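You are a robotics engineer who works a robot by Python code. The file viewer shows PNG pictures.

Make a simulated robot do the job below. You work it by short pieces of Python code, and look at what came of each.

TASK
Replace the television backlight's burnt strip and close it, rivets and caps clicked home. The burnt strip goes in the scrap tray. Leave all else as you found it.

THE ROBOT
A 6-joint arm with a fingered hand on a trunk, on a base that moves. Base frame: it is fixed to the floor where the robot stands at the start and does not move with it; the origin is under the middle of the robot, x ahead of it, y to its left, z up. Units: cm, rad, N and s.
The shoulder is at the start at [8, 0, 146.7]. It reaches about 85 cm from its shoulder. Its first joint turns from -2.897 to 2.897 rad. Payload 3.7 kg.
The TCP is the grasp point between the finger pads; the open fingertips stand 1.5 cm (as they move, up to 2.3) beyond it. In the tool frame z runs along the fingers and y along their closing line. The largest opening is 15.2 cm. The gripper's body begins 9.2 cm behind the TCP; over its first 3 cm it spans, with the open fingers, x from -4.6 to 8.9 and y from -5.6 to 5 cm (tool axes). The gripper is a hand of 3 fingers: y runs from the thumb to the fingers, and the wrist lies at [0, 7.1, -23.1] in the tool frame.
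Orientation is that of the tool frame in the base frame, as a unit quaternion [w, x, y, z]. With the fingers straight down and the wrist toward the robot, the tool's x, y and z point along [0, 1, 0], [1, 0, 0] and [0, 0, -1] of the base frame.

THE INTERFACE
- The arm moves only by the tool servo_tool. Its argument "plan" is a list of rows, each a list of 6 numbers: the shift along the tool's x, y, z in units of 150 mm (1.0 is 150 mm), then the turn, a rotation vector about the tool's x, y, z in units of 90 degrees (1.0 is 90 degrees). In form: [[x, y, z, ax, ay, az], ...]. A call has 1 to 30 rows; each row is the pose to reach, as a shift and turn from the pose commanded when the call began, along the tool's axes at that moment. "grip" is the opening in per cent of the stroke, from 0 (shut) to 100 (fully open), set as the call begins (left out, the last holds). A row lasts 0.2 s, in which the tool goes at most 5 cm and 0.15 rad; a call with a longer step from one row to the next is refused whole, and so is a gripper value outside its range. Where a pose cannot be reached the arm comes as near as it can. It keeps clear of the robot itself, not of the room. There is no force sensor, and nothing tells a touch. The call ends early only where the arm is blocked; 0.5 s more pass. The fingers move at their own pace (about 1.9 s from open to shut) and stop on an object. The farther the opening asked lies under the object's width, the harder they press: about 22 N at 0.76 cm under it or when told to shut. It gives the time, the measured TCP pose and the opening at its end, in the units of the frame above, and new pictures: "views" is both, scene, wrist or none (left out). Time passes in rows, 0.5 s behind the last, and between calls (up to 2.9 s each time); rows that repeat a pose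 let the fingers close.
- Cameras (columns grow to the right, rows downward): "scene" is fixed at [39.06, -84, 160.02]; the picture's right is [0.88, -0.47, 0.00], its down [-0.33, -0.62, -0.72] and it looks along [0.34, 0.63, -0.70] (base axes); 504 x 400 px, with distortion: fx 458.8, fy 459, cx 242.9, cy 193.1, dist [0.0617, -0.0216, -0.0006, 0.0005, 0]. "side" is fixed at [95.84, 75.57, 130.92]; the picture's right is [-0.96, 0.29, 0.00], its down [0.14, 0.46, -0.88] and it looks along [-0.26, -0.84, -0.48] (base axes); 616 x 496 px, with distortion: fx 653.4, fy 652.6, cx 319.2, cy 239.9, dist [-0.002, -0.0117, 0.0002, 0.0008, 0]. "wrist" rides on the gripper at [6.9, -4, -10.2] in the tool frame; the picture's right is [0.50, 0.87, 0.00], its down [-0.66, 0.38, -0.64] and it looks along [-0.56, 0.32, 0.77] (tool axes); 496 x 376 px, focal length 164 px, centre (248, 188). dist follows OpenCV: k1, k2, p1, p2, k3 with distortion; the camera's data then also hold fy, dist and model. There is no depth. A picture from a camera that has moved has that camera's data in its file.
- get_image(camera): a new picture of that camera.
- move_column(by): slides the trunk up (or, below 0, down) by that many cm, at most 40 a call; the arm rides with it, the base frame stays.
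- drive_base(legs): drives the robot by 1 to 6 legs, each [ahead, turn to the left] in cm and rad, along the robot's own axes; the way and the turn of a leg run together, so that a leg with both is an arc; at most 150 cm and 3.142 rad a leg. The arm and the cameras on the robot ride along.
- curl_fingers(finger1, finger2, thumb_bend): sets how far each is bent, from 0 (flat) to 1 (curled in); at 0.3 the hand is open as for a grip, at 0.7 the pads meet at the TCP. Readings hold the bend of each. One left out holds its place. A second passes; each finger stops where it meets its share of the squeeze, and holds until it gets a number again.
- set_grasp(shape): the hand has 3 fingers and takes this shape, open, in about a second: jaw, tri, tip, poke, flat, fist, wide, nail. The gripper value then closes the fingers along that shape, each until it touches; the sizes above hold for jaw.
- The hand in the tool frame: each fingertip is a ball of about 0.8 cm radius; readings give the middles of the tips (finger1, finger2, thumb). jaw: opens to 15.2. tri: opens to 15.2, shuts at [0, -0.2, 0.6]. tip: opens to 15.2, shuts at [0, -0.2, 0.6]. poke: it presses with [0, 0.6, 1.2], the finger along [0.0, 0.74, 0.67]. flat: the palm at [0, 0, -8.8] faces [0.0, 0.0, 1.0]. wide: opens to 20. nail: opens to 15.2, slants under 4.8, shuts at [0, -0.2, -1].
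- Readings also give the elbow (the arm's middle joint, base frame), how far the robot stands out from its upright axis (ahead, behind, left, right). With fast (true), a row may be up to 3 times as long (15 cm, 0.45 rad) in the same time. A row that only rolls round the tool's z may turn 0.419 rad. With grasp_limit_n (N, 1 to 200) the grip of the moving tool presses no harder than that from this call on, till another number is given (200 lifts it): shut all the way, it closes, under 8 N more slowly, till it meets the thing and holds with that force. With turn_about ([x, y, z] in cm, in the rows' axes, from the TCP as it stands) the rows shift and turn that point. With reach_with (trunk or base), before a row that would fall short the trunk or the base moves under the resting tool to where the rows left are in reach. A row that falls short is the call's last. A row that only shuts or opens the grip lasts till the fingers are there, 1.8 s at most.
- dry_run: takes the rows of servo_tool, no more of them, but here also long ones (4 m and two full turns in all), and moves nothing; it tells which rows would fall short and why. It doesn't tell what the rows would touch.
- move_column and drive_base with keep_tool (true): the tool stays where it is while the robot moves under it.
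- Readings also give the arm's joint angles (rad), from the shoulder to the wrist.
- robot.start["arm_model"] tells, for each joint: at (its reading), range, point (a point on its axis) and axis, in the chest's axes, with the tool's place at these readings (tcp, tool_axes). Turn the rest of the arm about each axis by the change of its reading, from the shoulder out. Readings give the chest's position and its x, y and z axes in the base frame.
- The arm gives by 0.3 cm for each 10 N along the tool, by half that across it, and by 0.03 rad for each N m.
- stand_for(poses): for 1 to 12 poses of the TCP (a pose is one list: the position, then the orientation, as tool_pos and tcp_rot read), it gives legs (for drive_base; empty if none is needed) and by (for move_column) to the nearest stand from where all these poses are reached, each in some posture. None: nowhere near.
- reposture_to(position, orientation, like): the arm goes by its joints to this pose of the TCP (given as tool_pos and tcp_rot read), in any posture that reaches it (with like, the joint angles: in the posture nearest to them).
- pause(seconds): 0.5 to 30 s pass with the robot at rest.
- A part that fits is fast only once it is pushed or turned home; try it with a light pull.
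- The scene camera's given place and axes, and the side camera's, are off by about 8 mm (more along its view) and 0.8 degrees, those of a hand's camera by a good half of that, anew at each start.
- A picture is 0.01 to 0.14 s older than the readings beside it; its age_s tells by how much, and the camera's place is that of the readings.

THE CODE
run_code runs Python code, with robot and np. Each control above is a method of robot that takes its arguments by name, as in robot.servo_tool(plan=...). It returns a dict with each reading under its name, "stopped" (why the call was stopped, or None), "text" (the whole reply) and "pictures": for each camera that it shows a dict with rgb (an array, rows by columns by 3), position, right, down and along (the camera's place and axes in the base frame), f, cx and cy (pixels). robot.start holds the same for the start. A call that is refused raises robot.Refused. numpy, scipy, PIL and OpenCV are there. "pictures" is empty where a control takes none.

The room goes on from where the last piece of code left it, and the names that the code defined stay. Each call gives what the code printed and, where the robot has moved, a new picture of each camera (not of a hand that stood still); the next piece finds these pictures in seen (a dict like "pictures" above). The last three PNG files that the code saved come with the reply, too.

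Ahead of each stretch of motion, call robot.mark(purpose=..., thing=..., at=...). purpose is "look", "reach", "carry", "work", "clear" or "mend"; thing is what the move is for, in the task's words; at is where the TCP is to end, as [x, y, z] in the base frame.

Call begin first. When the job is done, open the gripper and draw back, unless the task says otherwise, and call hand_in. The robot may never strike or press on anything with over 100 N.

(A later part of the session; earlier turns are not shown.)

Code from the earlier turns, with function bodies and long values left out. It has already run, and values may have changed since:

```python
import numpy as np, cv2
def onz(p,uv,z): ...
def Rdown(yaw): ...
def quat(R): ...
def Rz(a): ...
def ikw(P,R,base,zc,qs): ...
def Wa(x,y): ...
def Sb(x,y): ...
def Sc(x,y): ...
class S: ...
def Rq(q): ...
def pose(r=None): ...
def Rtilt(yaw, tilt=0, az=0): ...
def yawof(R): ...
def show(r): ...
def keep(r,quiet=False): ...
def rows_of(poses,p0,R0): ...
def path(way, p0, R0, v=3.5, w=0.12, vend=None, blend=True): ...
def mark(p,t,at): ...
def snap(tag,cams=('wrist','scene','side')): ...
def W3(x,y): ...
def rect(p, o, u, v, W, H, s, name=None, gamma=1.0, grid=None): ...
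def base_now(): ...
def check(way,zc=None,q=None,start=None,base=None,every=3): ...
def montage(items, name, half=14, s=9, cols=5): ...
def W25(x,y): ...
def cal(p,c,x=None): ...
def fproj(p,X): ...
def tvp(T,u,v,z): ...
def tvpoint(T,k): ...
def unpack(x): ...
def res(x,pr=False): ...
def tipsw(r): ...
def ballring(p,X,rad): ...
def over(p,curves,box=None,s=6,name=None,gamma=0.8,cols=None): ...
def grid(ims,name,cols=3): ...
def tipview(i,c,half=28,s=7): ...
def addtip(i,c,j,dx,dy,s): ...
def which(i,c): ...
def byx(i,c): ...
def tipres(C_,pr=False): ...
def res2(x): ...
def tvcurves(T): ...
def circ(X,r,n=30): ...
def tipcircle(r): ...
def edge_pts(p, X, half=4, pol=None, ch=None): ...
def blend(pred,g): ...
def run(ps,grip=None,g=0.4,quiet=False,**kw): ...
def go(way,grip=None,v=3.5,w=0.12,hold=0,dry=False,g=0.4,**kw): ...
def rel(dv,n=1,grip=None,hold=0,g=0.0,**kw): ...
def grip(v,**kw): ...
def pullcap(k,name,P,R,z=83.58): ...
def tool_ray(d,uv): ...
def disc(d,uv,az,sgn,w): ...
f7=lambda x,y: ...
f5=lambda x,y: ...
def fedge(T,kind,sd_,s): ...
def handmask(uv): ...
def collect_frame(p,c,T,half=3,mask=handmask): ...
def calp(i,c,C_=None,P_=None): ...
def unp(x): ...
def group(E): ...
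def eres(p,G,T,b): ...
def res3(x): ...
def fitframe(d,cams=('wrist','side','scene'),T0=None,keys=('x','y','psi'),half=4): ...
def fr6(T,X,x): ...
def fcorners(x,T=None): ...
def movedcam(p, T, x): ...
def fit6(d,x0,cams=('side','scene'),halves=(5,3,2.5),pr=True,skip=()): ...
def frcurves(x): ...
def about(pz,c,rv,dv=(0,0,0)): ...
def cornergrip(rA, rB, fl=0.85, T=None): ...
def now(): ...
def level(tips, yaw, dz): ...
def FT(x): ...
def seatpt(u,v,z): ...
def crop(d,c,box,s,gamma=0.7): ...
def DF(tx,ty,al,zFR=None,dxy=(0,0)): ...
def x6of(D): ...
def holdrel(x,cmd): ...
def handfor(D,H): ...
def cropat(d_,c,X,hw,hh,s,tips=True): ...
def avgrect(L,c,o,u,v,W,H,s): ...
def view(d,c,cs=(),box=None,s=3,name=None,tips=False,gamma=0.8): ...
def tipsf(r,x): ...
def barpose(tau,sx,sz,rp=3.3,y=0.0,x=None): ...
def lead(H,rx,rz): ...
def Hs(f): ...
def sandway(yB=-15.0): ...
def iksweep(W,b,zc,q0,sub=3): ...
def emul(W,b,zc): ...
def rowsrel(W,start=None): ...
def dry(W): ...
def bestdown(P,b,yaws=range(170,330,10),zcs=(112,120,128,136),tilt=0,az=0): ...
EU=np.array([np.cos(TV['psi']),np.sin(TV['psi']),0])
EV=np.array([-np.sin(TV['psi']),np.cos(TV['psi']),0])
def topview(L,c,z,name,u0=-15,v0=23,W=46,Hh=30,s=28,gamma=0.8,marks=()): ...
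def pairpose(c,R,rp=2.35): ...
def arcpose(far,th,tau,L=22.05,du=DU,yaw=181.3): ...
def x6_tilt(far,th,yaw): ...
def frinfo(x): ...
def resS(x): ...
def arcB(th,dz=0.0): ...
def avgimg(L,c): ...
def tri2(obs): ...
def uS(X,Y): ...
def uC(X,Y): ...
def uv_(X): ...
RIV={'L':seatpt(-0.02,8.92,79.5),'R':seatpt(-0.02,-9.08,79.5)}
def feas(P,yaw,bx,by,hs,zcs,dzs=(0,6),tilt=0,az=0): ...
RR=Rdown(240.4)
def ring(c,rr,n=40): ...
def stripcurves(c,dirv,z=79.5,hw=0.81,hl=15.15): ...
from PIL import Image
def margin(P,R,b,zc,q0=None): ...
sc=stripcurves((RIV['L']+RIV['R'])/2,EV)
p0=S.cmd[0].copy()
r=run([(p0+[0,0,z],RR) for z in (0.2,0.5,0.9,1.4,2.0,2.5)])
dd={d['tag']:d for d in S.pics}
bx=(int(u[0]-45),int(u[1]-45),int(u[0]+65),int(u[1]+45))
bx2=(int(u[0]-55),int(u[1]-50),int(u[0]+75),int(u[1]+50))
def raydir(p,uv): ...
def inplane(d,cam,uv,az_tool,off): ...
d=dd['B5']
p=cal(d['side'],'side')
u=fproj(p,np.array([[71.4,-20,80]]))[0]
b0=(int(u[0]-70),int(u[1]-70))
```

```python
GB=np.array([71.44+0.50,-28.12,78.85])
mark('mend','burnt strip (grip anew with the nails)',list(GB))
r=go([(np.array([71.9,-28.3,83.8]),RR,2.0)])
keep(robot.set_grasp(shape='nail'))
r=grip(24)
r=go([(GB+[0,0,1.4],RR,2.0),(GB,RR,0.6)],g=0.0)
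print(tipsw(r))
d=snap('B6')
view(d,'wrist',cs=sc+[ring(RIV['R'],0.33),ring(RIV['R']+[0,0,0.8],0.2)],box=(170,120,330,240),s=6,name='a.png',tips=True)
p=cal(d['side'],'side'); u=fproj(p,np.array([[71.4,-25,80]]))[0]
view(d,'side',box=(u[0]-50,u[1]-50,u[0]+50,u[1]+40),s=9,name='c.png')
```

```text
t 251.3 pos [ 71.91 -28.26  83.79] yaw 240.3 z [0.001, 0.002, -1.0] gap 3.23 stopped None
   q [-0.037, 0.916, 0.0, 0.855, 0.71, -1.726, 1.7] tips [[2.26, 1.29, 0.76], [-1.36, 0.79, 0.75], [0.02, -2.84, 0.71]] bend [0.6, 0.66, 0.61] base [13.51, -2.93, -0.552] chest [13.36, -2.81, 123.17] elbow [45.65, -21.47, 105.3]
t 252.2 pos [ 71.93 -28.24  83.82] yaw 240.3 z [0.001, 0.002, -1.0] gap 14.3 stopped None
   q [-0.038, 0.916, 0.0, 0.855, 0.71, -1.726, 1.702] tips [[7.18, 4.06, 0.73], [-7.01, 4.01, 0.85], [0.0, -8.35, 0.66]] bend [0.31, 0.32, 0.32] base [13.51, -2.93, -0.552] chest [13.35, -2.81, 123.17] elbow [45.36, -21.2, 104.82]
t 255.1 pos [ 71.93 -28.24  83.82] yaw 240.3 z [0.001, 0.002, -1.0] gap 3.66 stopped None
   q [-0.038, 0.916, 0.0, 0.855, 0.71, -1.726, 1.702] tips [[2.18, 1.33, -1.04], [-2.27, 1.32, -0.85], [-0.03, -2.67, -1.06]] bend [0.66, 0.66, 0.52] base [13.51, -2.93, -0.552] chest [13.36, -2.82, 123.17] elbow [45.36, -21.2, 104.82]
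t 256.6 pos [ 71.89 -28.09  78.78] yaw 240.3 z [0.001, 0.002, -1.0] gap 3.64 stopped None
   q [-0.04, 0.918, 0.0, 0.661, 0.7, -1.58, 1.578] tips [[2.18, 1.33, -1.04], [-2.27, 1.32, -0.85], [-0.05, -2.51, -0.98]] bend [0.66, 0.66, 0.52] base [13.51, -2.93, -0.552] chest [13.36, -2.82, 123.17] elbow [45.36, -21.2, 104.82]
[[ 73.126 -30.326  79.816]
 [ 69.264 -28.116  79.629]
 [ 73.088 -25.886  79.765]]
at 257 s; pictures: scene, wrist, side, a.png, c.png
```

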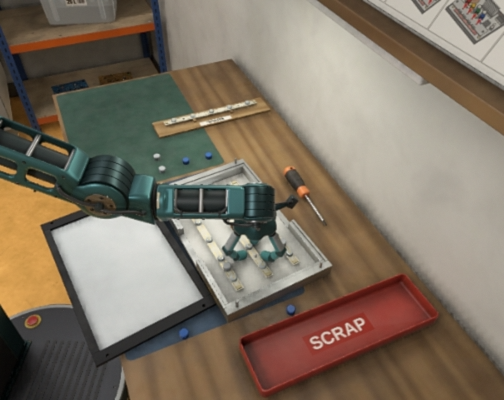

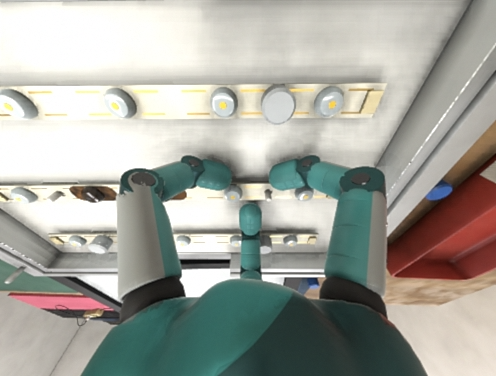

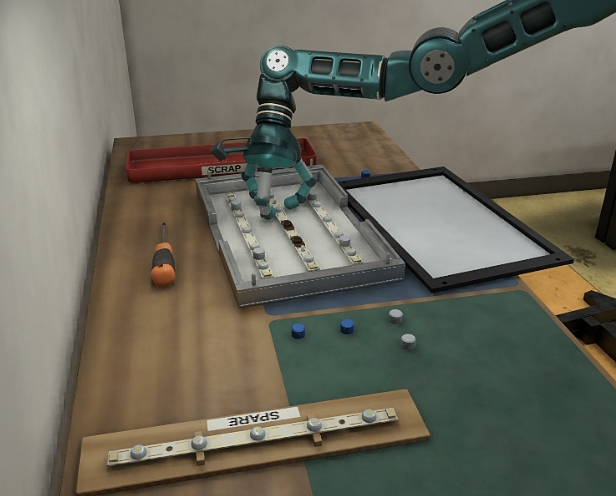

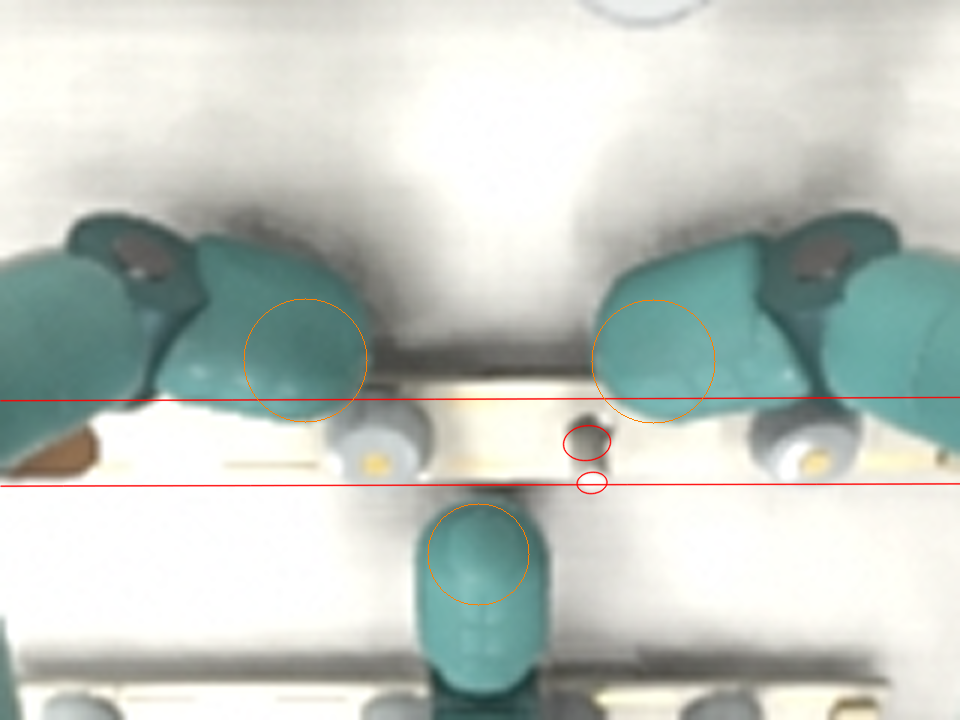

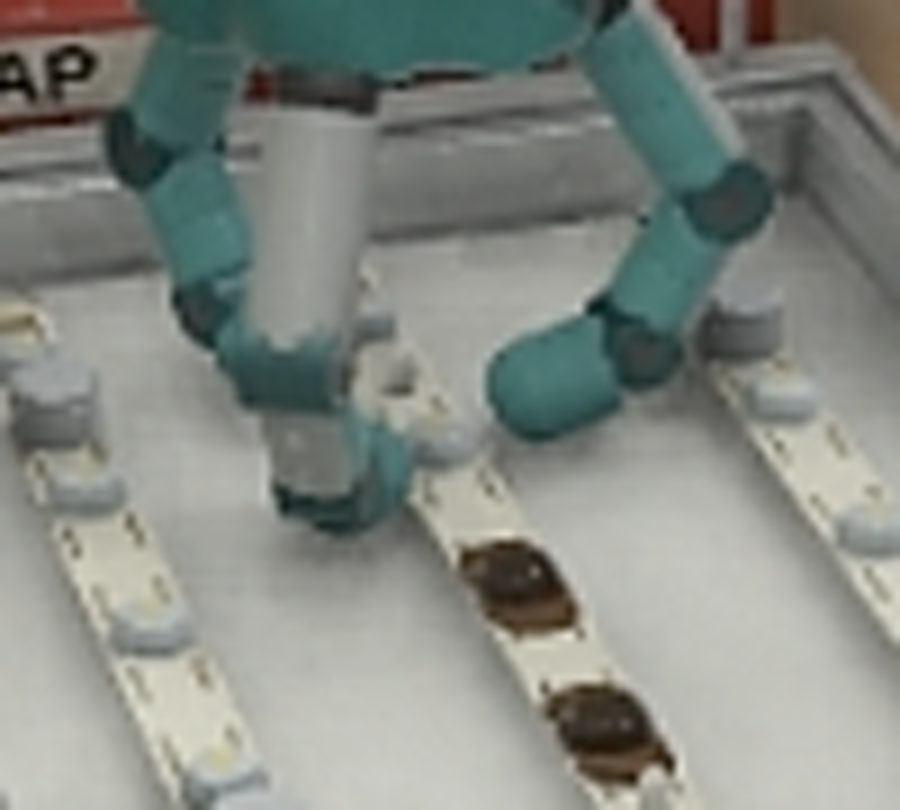

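```python
GB=np.array([71.97,-28.12,78.5])
r=run([(GB,RR)],g=0.0); print(tipsw(r))
d=snap('B7')
view(d,'wrist',cs=sc+[ring(RIV['R'],0.33),ring(RIV['R']+[0,0,0.8],0.2)],box=(170,120,330,240),s=6,name='a.png',tips=True)
p=cal(d['side'],'side'); u=fproj(p,np.array([[71.4,-25,80]]))[0]
view(d,'side',box=(u[0]-50,u[1]-50,u[0]+50,u[1]+40),s=9,name='c.png')
```

```text
t 257.2 pos [ 72.01 -28.18  78.5 ] yaw 240.3 z [0.002, -0.001, -1.0] gap 3.64 stopped None
   q [-0.04, 0.929, 0.0, 0.625, 0.7, -1.559, 1.56] tips [[2.18, 1.33, -1.04], [-2.27, 1.32, -0.85], [-0.05, -2.51, -0.98]] bend [0.66, 0.66, 0.52] base [13.51, -2.93, -0.552] chest [13.35, -2.81, 123.17] elbow [45.92, -21.42, 105.43]
[[ 73.244 -30.414  79.544]
 [ 69.383 -28.203  79.345]
 [ 73.207 -25.974  79.481]]
at 257 s; pictures: scene, wrist, side, a.png, c.png
```

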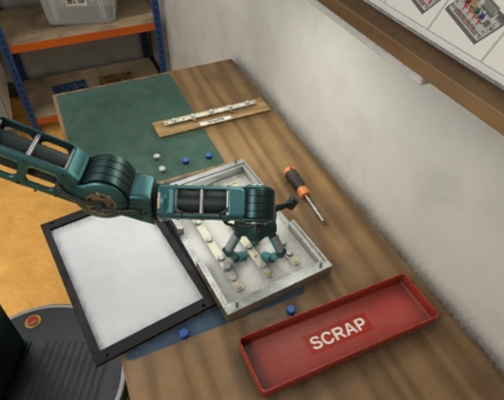

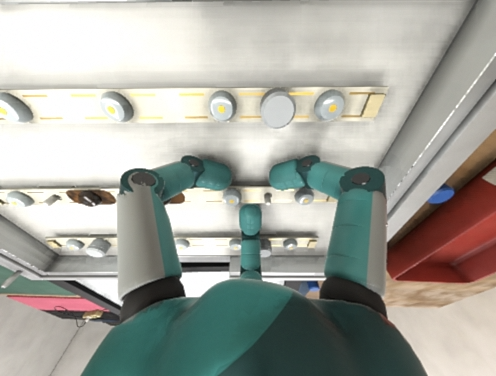

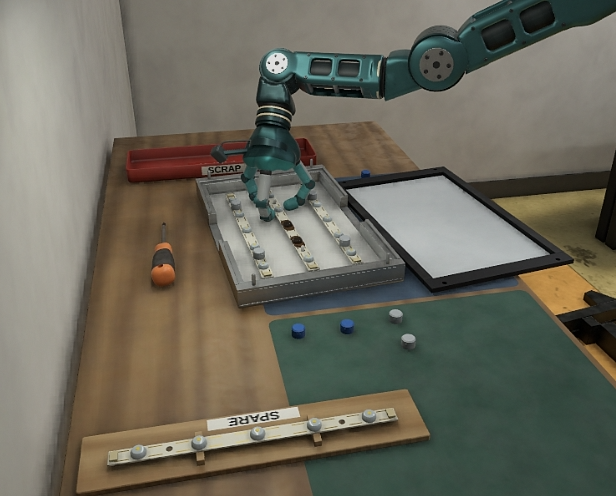

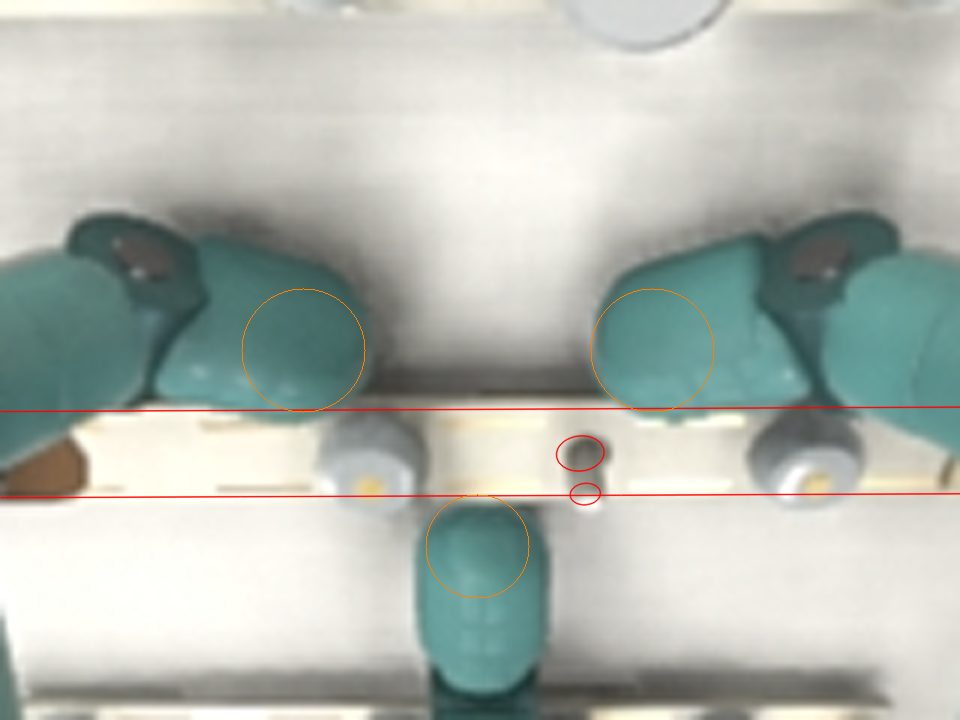

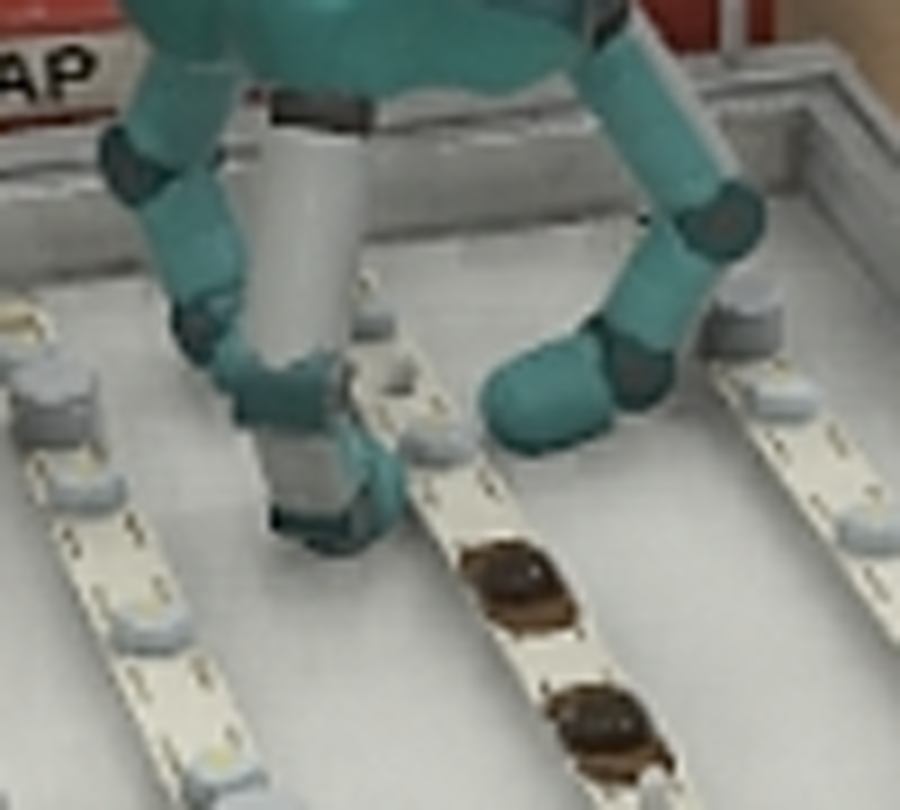

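```python
GB=np.array([71.95,-28.12,78.25])
r=run([(GB,RR)],g=0.0); print(tipsw(r))
d=snap('B8')
view(d,'wrist',cs=sc+[ring(RIV['R'],0.33),ring(RIV['R']+[0,0,0.8],0.2)],box=(170,120,330,240),s=6,name='a.png',tips=True)
p=cal(d['side'],'side'); u=fproj(p,np.array([[71.4,-25,80]]))[0]
view(d,'side',box=(u[0]-50,u[1]-50,u[0]+50,u[1]+40),s=9,name='c.png')
```

```text
t 257.7 pos [ 72.02 -28.19  78.47] yaw 240.5 z [0.002, -0.001, -1.0] gap 3.64 stopped None
   q [-0.04, 0.932, 0.0, 0.614, 0.7, -1.552, 1.555] tips [[2.19, 1.31, -1.06], [-2.27, 1.32, -0.85], [-0.05, -2.51, -0.98]] bend [0.66, 0.66, 0.52] base [13.51, -2.93, -0.552] chest [13.34, -2.56, 123.03] elbow [45.81, -21.64, 105.61]
[[ 73.277 -30.409  79.534]
 [ 69.393 -28.219  79.315]
 [ 73.212 -25.981  79.451]]
at 258 s; pictures: scene, wrist, side, a.png, c.png
```

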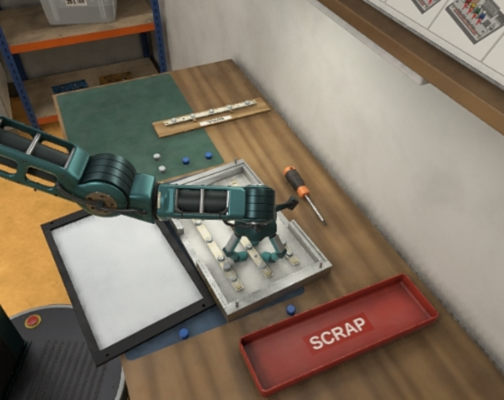

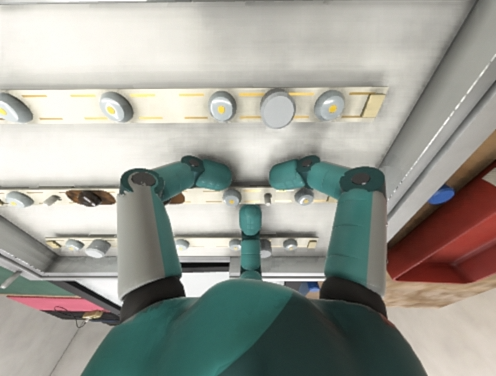

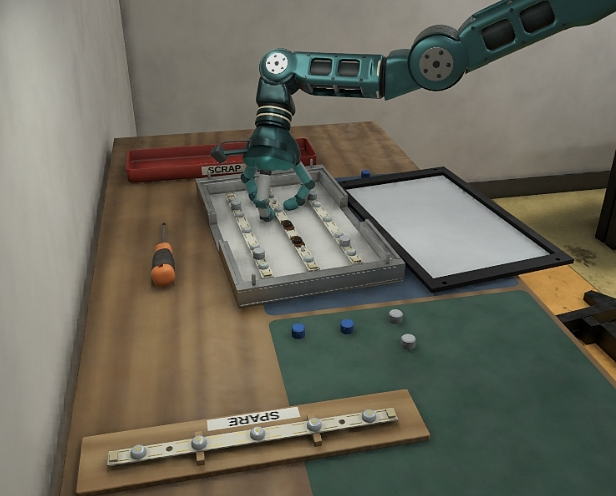

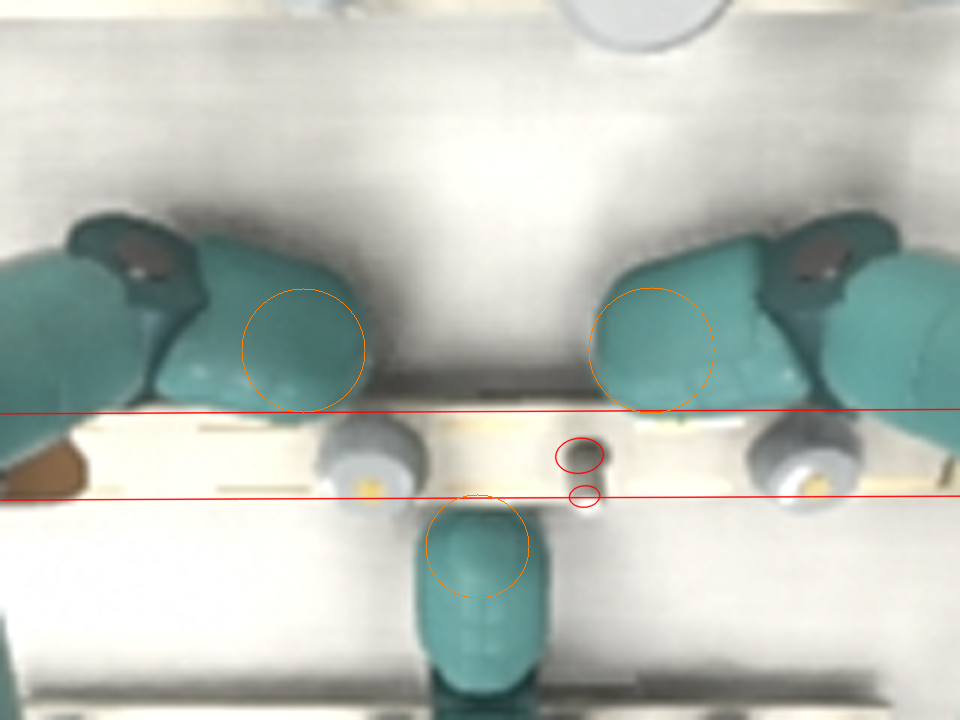

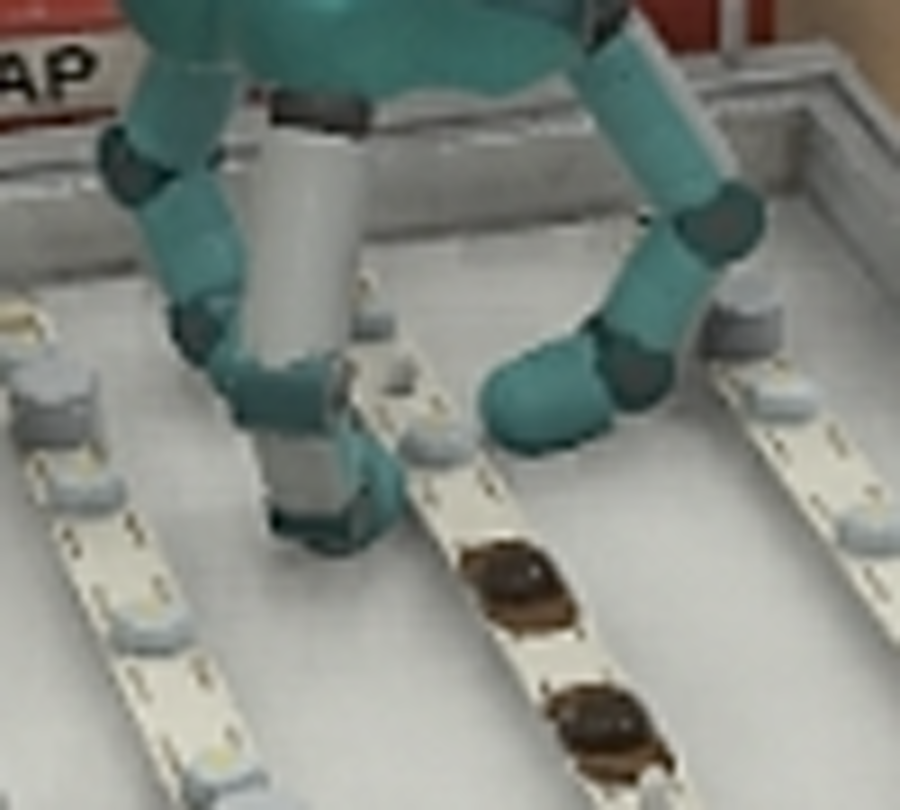

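```python
GB=np.array([71.88,-28.12,78.48])
r=run([(GB,RR)]*3,g=0.0,grip=11,grasp_limit_n=12); print(tipsw(r))
d=snap('B9')
view(d,'wrist',cs=sc+[ring(RIV['R'],0.33),ring(RIV['R']+[0,0,0.8],0.2)],box=(170,120,330,240),s=6,name='a.png',tips=True)
p=cal(d['side'],'side'); u=fproj(p,np.array([[71.4,-25,80]]))[0]
view(d,'side',box=(u[0]-50,u[1]-50,u[0]+50,u[1]+40),s=9,name='c.png')
```

```text
t 258.7 pos [ 72.06 -28.18  78.51] yaw 240.5 z [0.0, -0.0, -1.0] gap 2.27 stopped None
   q [-0.04, 0.932, 0.0, 0.621, 0.7, -1.557, 1.56] tips [[1.54, 0.92, -1.1], [-1.91, 1.1, -0.96], [-0.01, -1.79, -0.93]] bend [0.71, 0.69, 0.57] base [13.51, -2.93, -0.552] chest [13.41, -2.67, 123.01] elbow [45.81, -21.64, 105.61]
[[ 72.946 -29.74   79.61 ]
 [ 69.856 -28.195  79.47 ]
 [ 72.934 -26.618  79.44 ]]
at 259 s; pictures: scene, wrist, side, a.png, c.png
```

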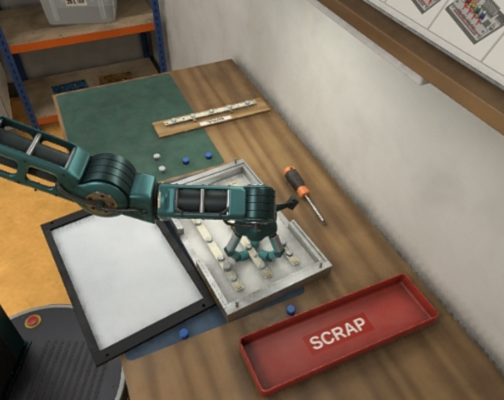

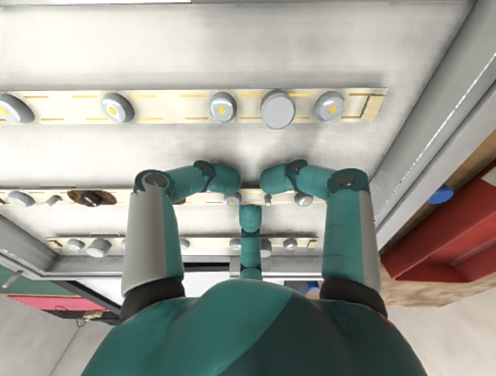

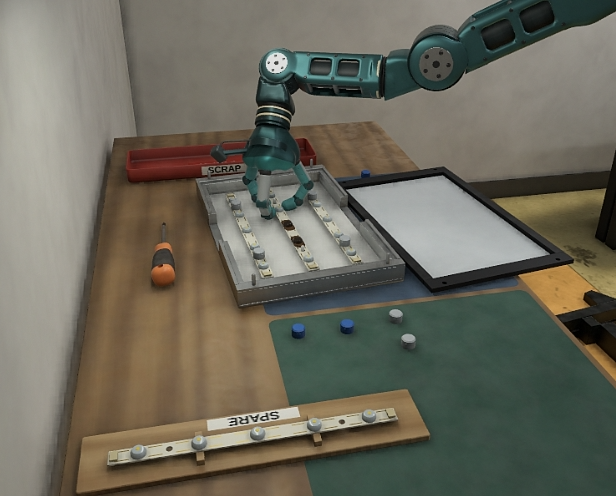

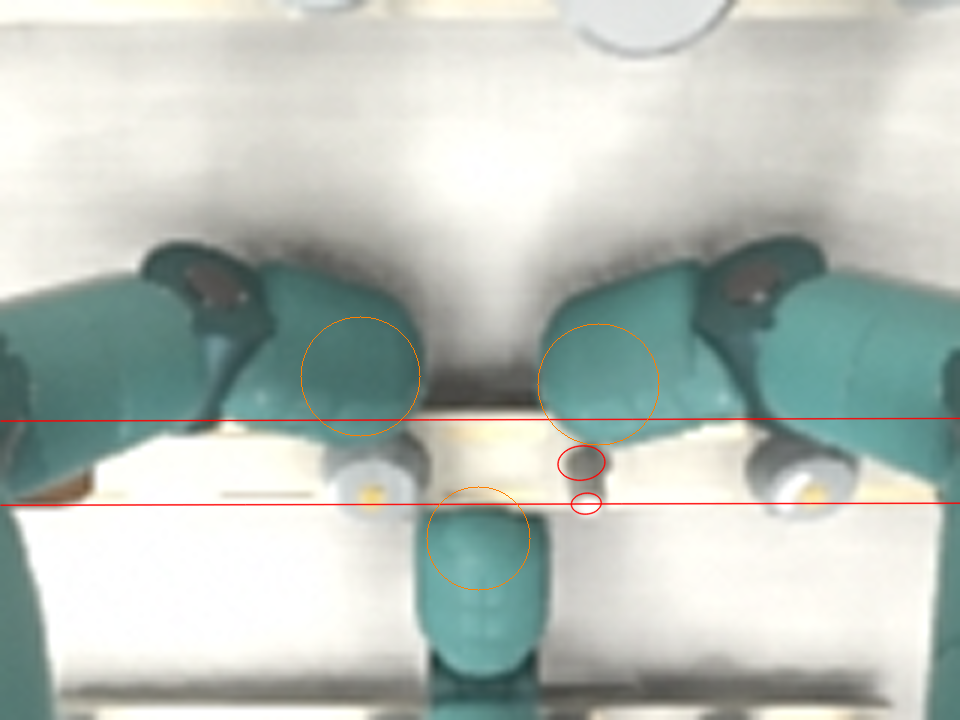

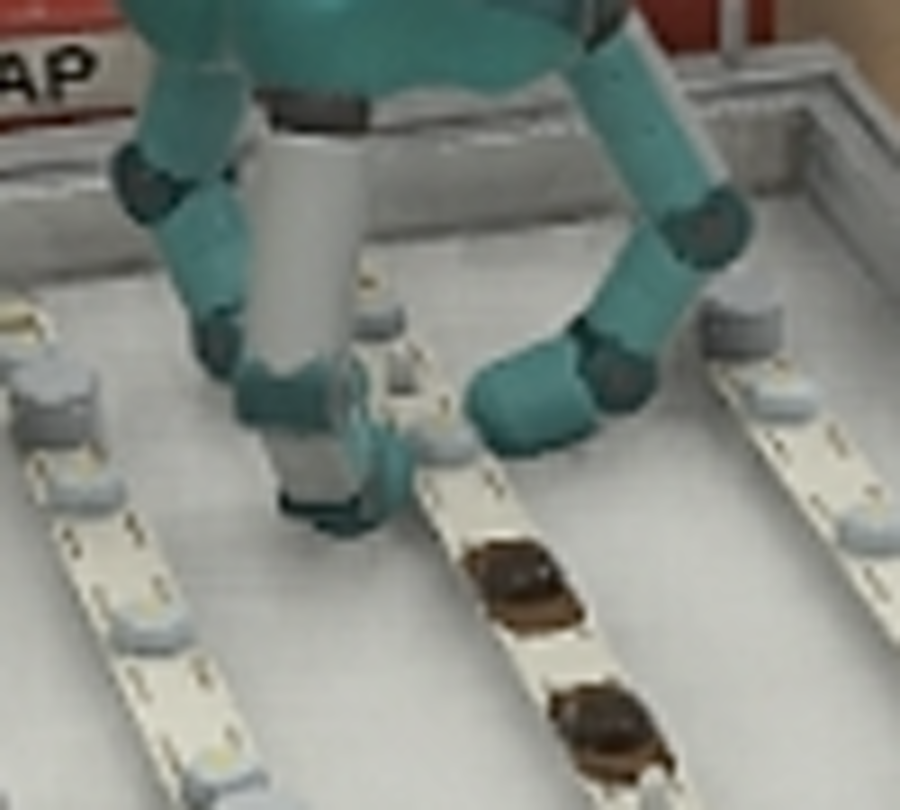

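```python
mark('carry','burnt strip (to the scrap tray)',[67.5,-51.6,79])
p0=np.array([72.08,-28.14,78.48])
r=run([(p0+[0,0,z],RR) for z in (0.05,0.35,0.8,1.4,2.0,2.5)],g=0.0); print(tipsw(r))
d=snap('B10')
view(d,'wrist',s=2,name='b.png',tips=True)
p=cal(d['side'],'side'); u=fproj(p,np.array([[71.4,-20,80]]))[0]
view(d,'side',box=(u[0]-70,u[1]-70,u[0]+70,u[1]+55),s=7,name='c.png')
```

```text
t 260.3 pos [ 72.02 -28.41  80.93] yaw 240.5 z [0.0, -0.0, -1.0] gap 2.03 stopped None
   q [-0.038, 0.925, 0.0, 0.731, 0.702, -1.637, 1.625] tips [[1.25, 0.73, -1.18], [-1.77, 0.95, -1.01], [-0.03, -1.66, -1.11]] bend [0.72, 0.7, 0.57] base [13.51, -2.93, -0.552] chest [13.36, -2.67, 123.01] elbow [45.76, -21.74, 105.25]
[[ 72.747 -29.661  82.11 ]
 [ 70.012 -28.364  81.94 ]
 [ 72.812 -26.951  82.04 ]]
at 260 s; pictures: scene, wrist, side, b.png, c.png
```

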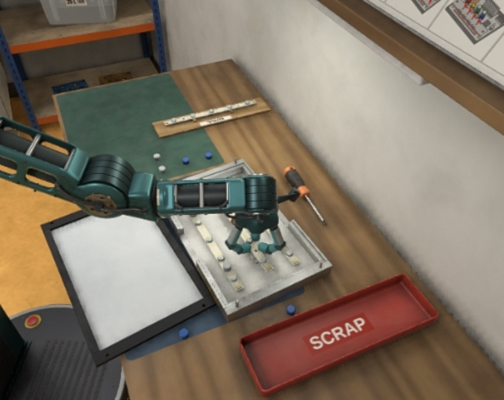

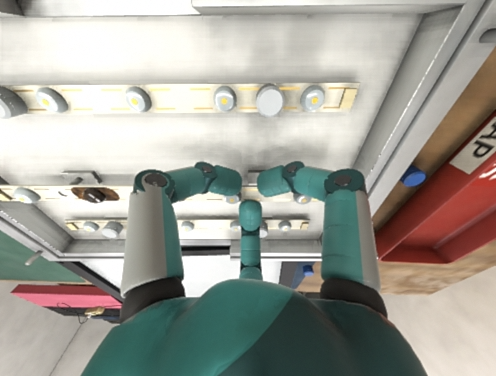

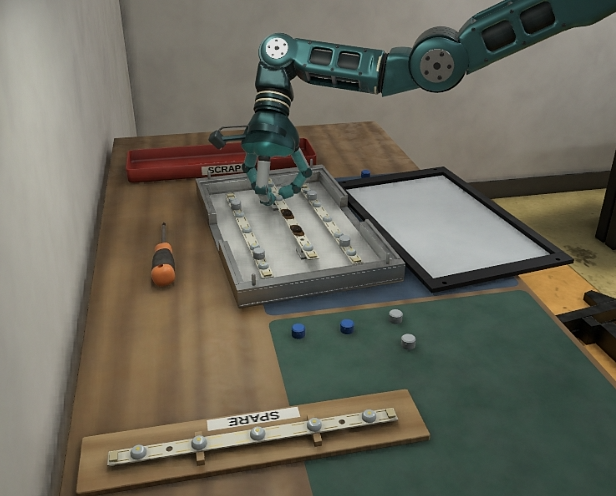

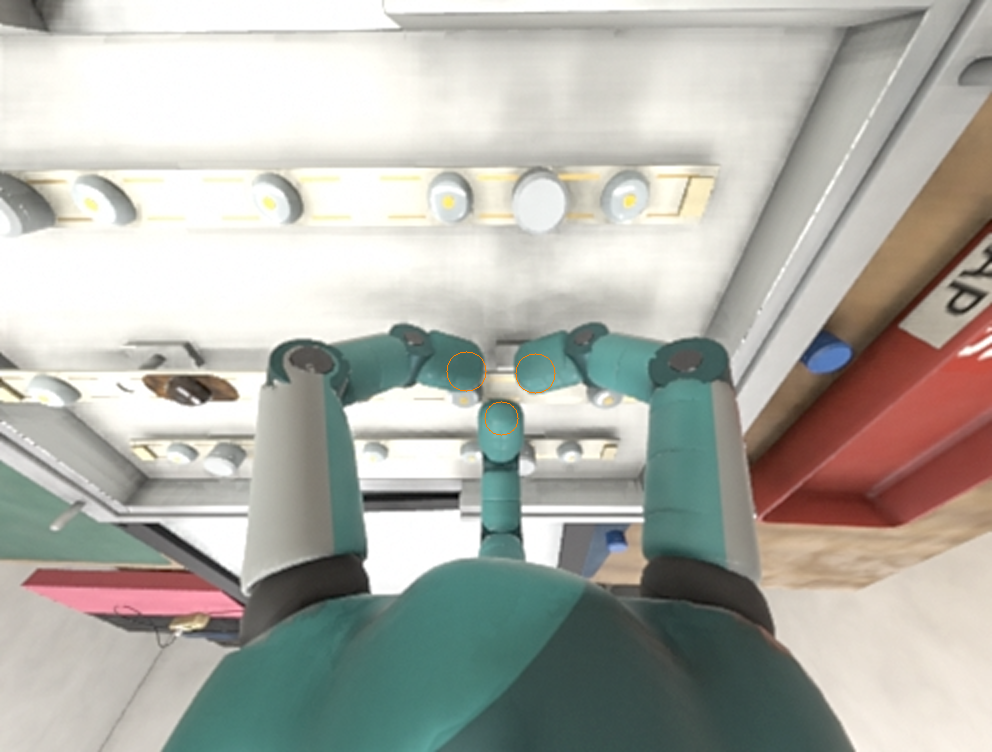

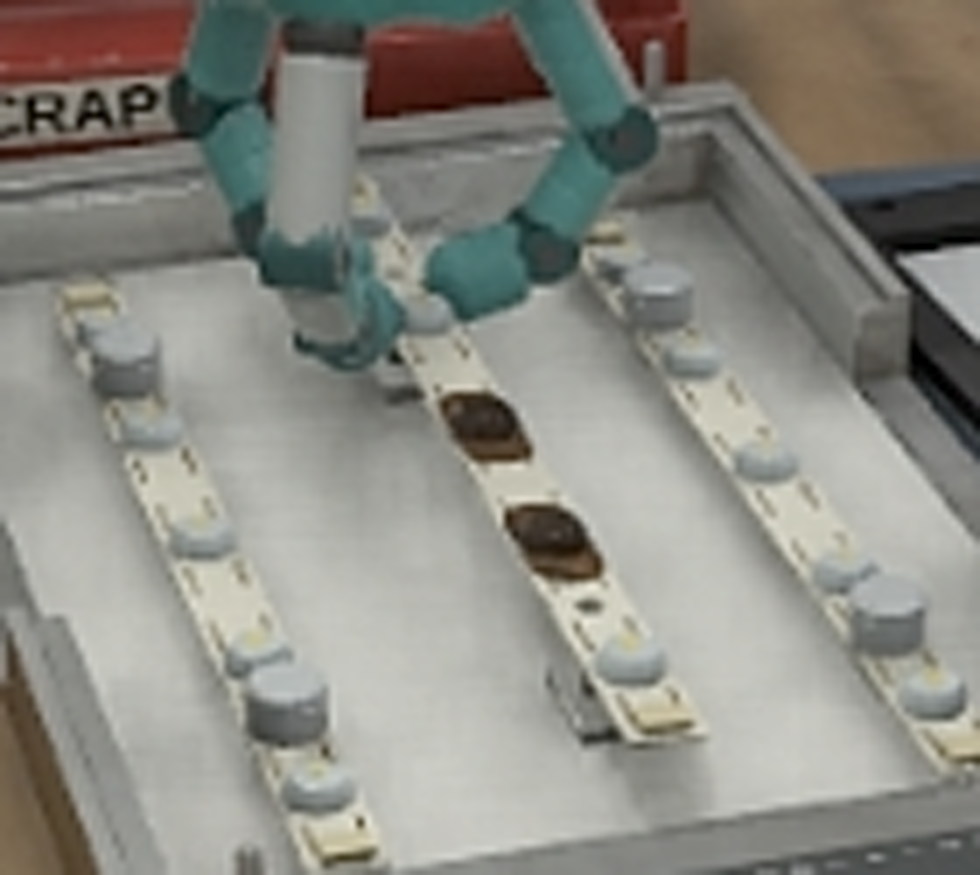

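```python
L=[x for x in S.pics if 'scene' in x][-6:]
im=avgrect(L,'scene',np.array([54,-43.0,81.2]),np.array([1.0,0,0]),np.array([0,-1.0,0]),46,18,22)
im=(255*(im/255.)**0.7).astype(np.uint8).copy()
for x in range(54,101):
    cv2.line(im,(int((x-54)*22),0),(int((x-54)*22),8 if x%5 else 18),(0,0,255),1)
    if x%5==0: cv2.putText(im,str(x),(int((x-54)*22)+2,28),0,0.4,(0,0,255),1)
for y in range(43,62):
    cv2.line(im,(0,int((y-43)*22)),(8 if y%5 else 18,int((y-43)*22)),(0,0,255),1)
    if y%5==0: cv2.putText(im,str(-y),(20,int((y-43)*22)+4),0,0.4,(0,0,255),1)
Image.fromarray(im).save('a.png')
```

```text
at 260 s; pictures: a.png
```

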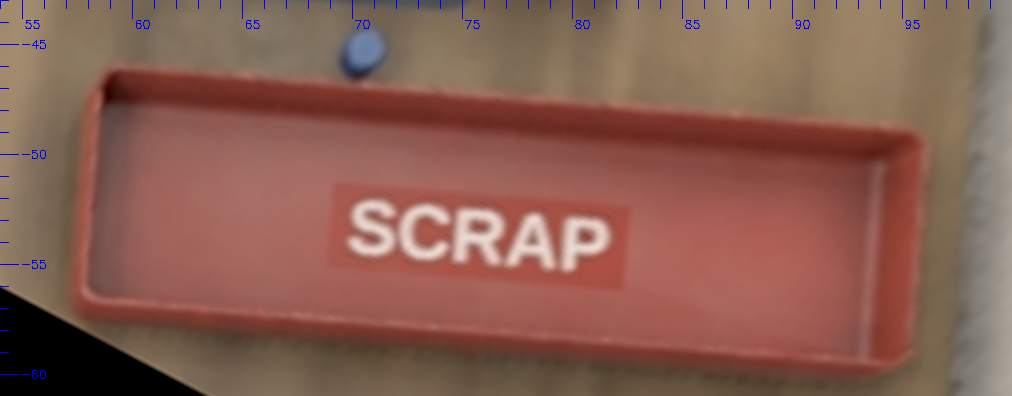

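```python
RT=Rdown(150.4)
PT=np.array([67.4,-53.1,78.7])
way=[(np.array([72.0,-28.6,84.5]),RR,2.0),(np.array([71.0,-33,87.7]),Rdown(228),3.0),(PT+[0,0,9],RT,3.0)]
q=check(way)
b,zc=base_now()
q2,e=ikw(PT,RT,b,zc-7,q); print(q2,e)
r=go(way,dry=True,w=0.10)
```

```text
0 [ 72.016 -28.444  81.571] 240 [-0.031  0.924  0.757  0.701 -1.658  1.638] err 0.00 elbow [ 45.631 -21.464 105.246]
3 [ 71.273 -31.799  86.826] 231 [ 0.026  0.942  0.918  0.705 -1.731  1.831] err 0.00 elbow [ 45.015 -23.073 105.777]
6 [ 70.24  -37.245  87.7  ] 212 [ 0.107  0.946  0.942  0.646 -1.595  2.046] err 0.00 elbow [ 43.689 -25.067 105.907]
9 [ 69.319 -42.387  87.7  ] 192 [ 0.167  0.965  0.901  0.546 -1.423  2.26 ] err 0.00 elbow [ 42.787 -26.666 106.476]
12 [ 68.398 -47.529  87.7  ] 172 [ 0.214  1.021  0.781  0.41  -1.233  2.493] err 0.00 elbow [ 42.456 -28.312 108.165]
15 [ 67.502 -52.529  87.7  ] 153 [ 0.25   1.158  0.478  0.249 -0.979  2.749] err 0.00 elbow [ 42.894 -30.342 112.544]
16 [ 67.4 -53.1  87.7] 150 [ 0.254  1.196  0.393  0.232 -0.925  2.777] err 0.00 elbow [ 43.067 -30.691 113.781]
[ 0.253  1.232  0.     0.235  0.257 -0.802  2.737] 0.20604179533161632
19 every row is in reach
at 260 s; pictures: scene, wrist, side
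```

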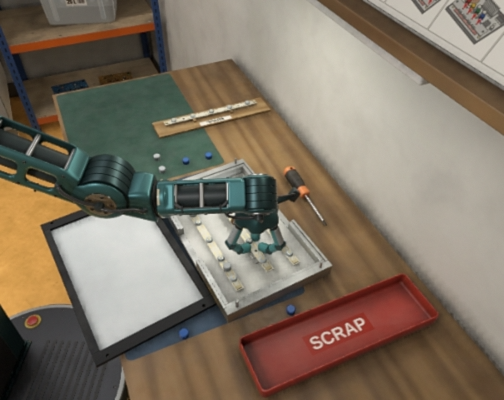

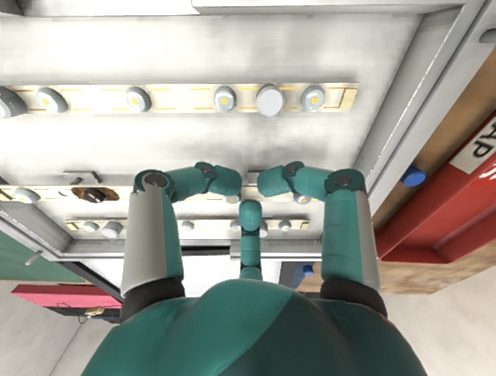

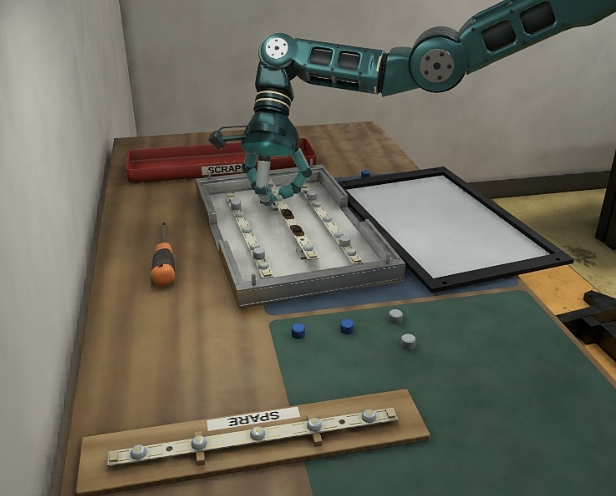

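```python
PT=np.array([67.2,-53.05,78.7])
mark('carry','burnt strip (to the scrap tray)',list(PT))
way=[(np.array([72.0,-28.6,84.5]),RR,2.0),(np.array([71.0,-33,88]),Rdown(228),3.0),(PT+[0,0,11],RT,3.0)]
r=go(way,w=0.10); print(tipsw(r))
d=snap('T0')
P_,R_=pose()
ev=R_@RR.T@EV; eu=R_@RR.T@EU
cst=P_+7.5*ev-0.6*eu
cs=stripcurves(cst,ev,z=P_[2]+1.0)+stripcurves(cst,ev,z=78.8)
view(d,'scene',cs=cs,box=(200,220,460,400),s=4,name='a.png')
view(d,'side',cs=cs,box=(100,60,360,220),s=4,name='b.png')
```

```text
t 264.6 pos [ 67.32 -53.02  89.85] yaw 150.5 z [-0.002, -0.004, -1.0] gap 2.03 stopped None
   q [0.248, 1.164, 0.0, 0.545, 0.211, -1.04, 2.806] tips [[1.25, 0.73, -1.18], [-1.77, 0.95, -1.01], [-0.03, -1.66, -1.11]] bend [0.72, 0.7, 0.57] base [13.51, -2.93, -0.552] chest [13.37, -2.68, 123.01] elbow [43.0, -30.22, 112.66]
[[ 66.072 -53.744  91.036]
 [ 67.367 -51.008  90.852]
 [ 68.782 -53.807  90.959]]
at 265 s; pictures: scene, wrist, side, a.png, b.png
```

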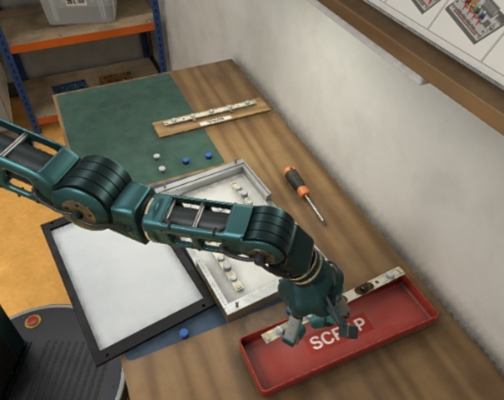

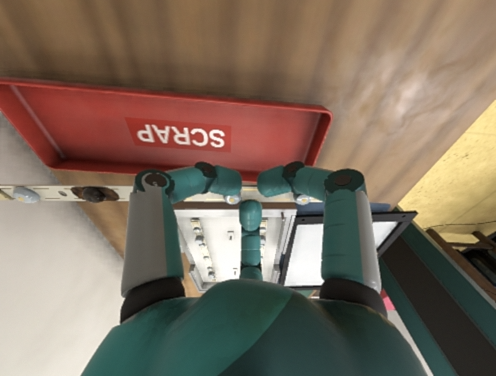

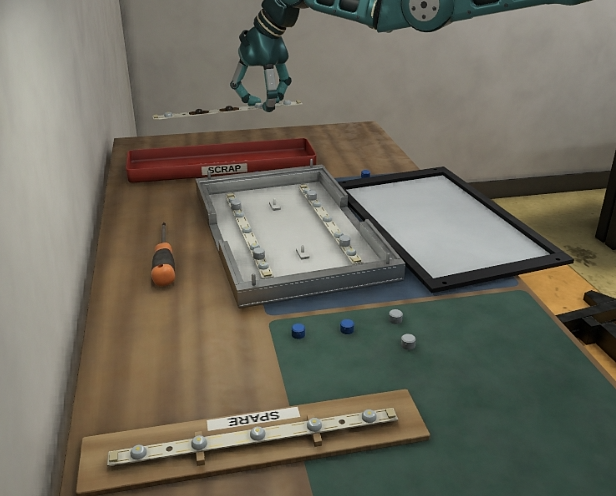

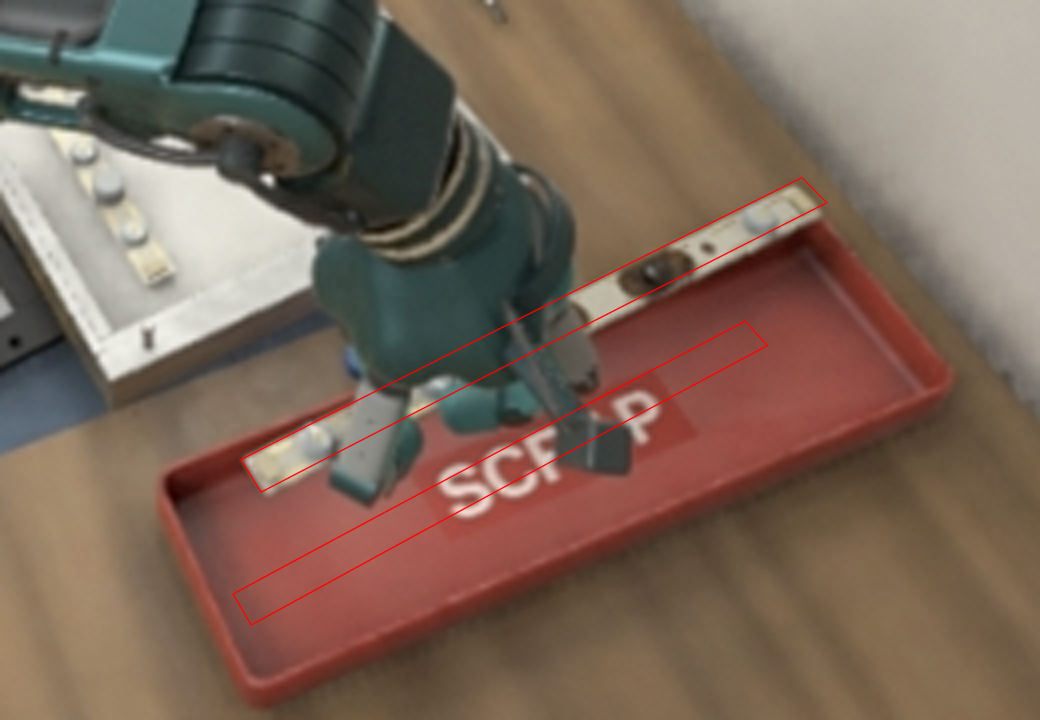

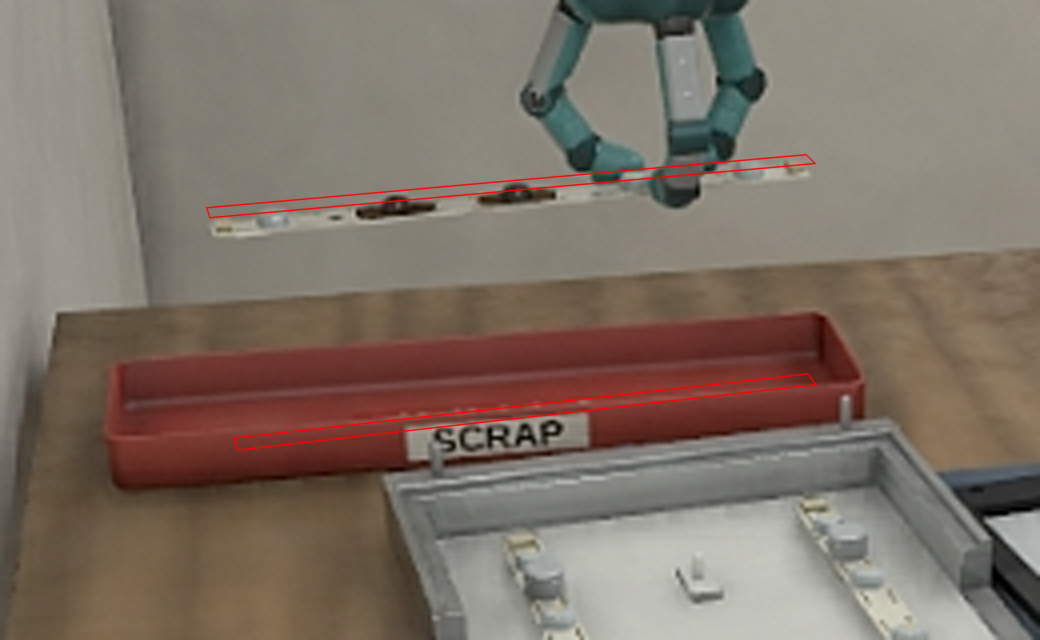

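```python
dT0=d
r=keep(robot.move_column(by=-9.3)); S.cmd=pose()
r=go([(np.array([67.25,-53.0,78.65]),RT,0.9)],g=0.0)
d=snap('T1')
view(d,'scene',box=(200,220,460,400),s=4,name='a.png')
view(d,'wrist',s=2,name='b.png')
```

```text
t 266.3 pos [ 67.24 -53.09  80.51] yaw 150.7 z [-0.002, -0.004, -1.0] gap 2.03 stopped None
   q [0.248, 1.162, 0.0, 0.545, 0.211, -1.04, 2.805] tips [[1.25, 0.73, -1.18], [-1.77, 0.95, -1.01], [-0.03, -1.66, -1.11]] bend [0.72, 0.7, 0.57] base [13.51, -2.93, -0.552] chest [13.4, -2.72, 113.84] elbow [43.07, -30.56, 103.78]
t 267.5 pos [ 67.43 -52.92  78.58] yaw 150.3 z [-0.003, 0.005, -1.0] gap 2.03 stopped None
   q [0.248, 1.176, 0.0, 0.442, 0.223, -0.955, 2.794] tips [[1.25, 0.73, -1.18], [-1.77, 0.95, -1.01], [-0.03, -1.66, -1.11]] bend [0.72, 0.7, 0.57] base [13.51, -2.93, -0.552] chest [13.42, -2.72, 113.84] elbow [42.99, -30.67, 104.08]
at 268 s; pictures: scene, wrist, side, a.png, b.png
```

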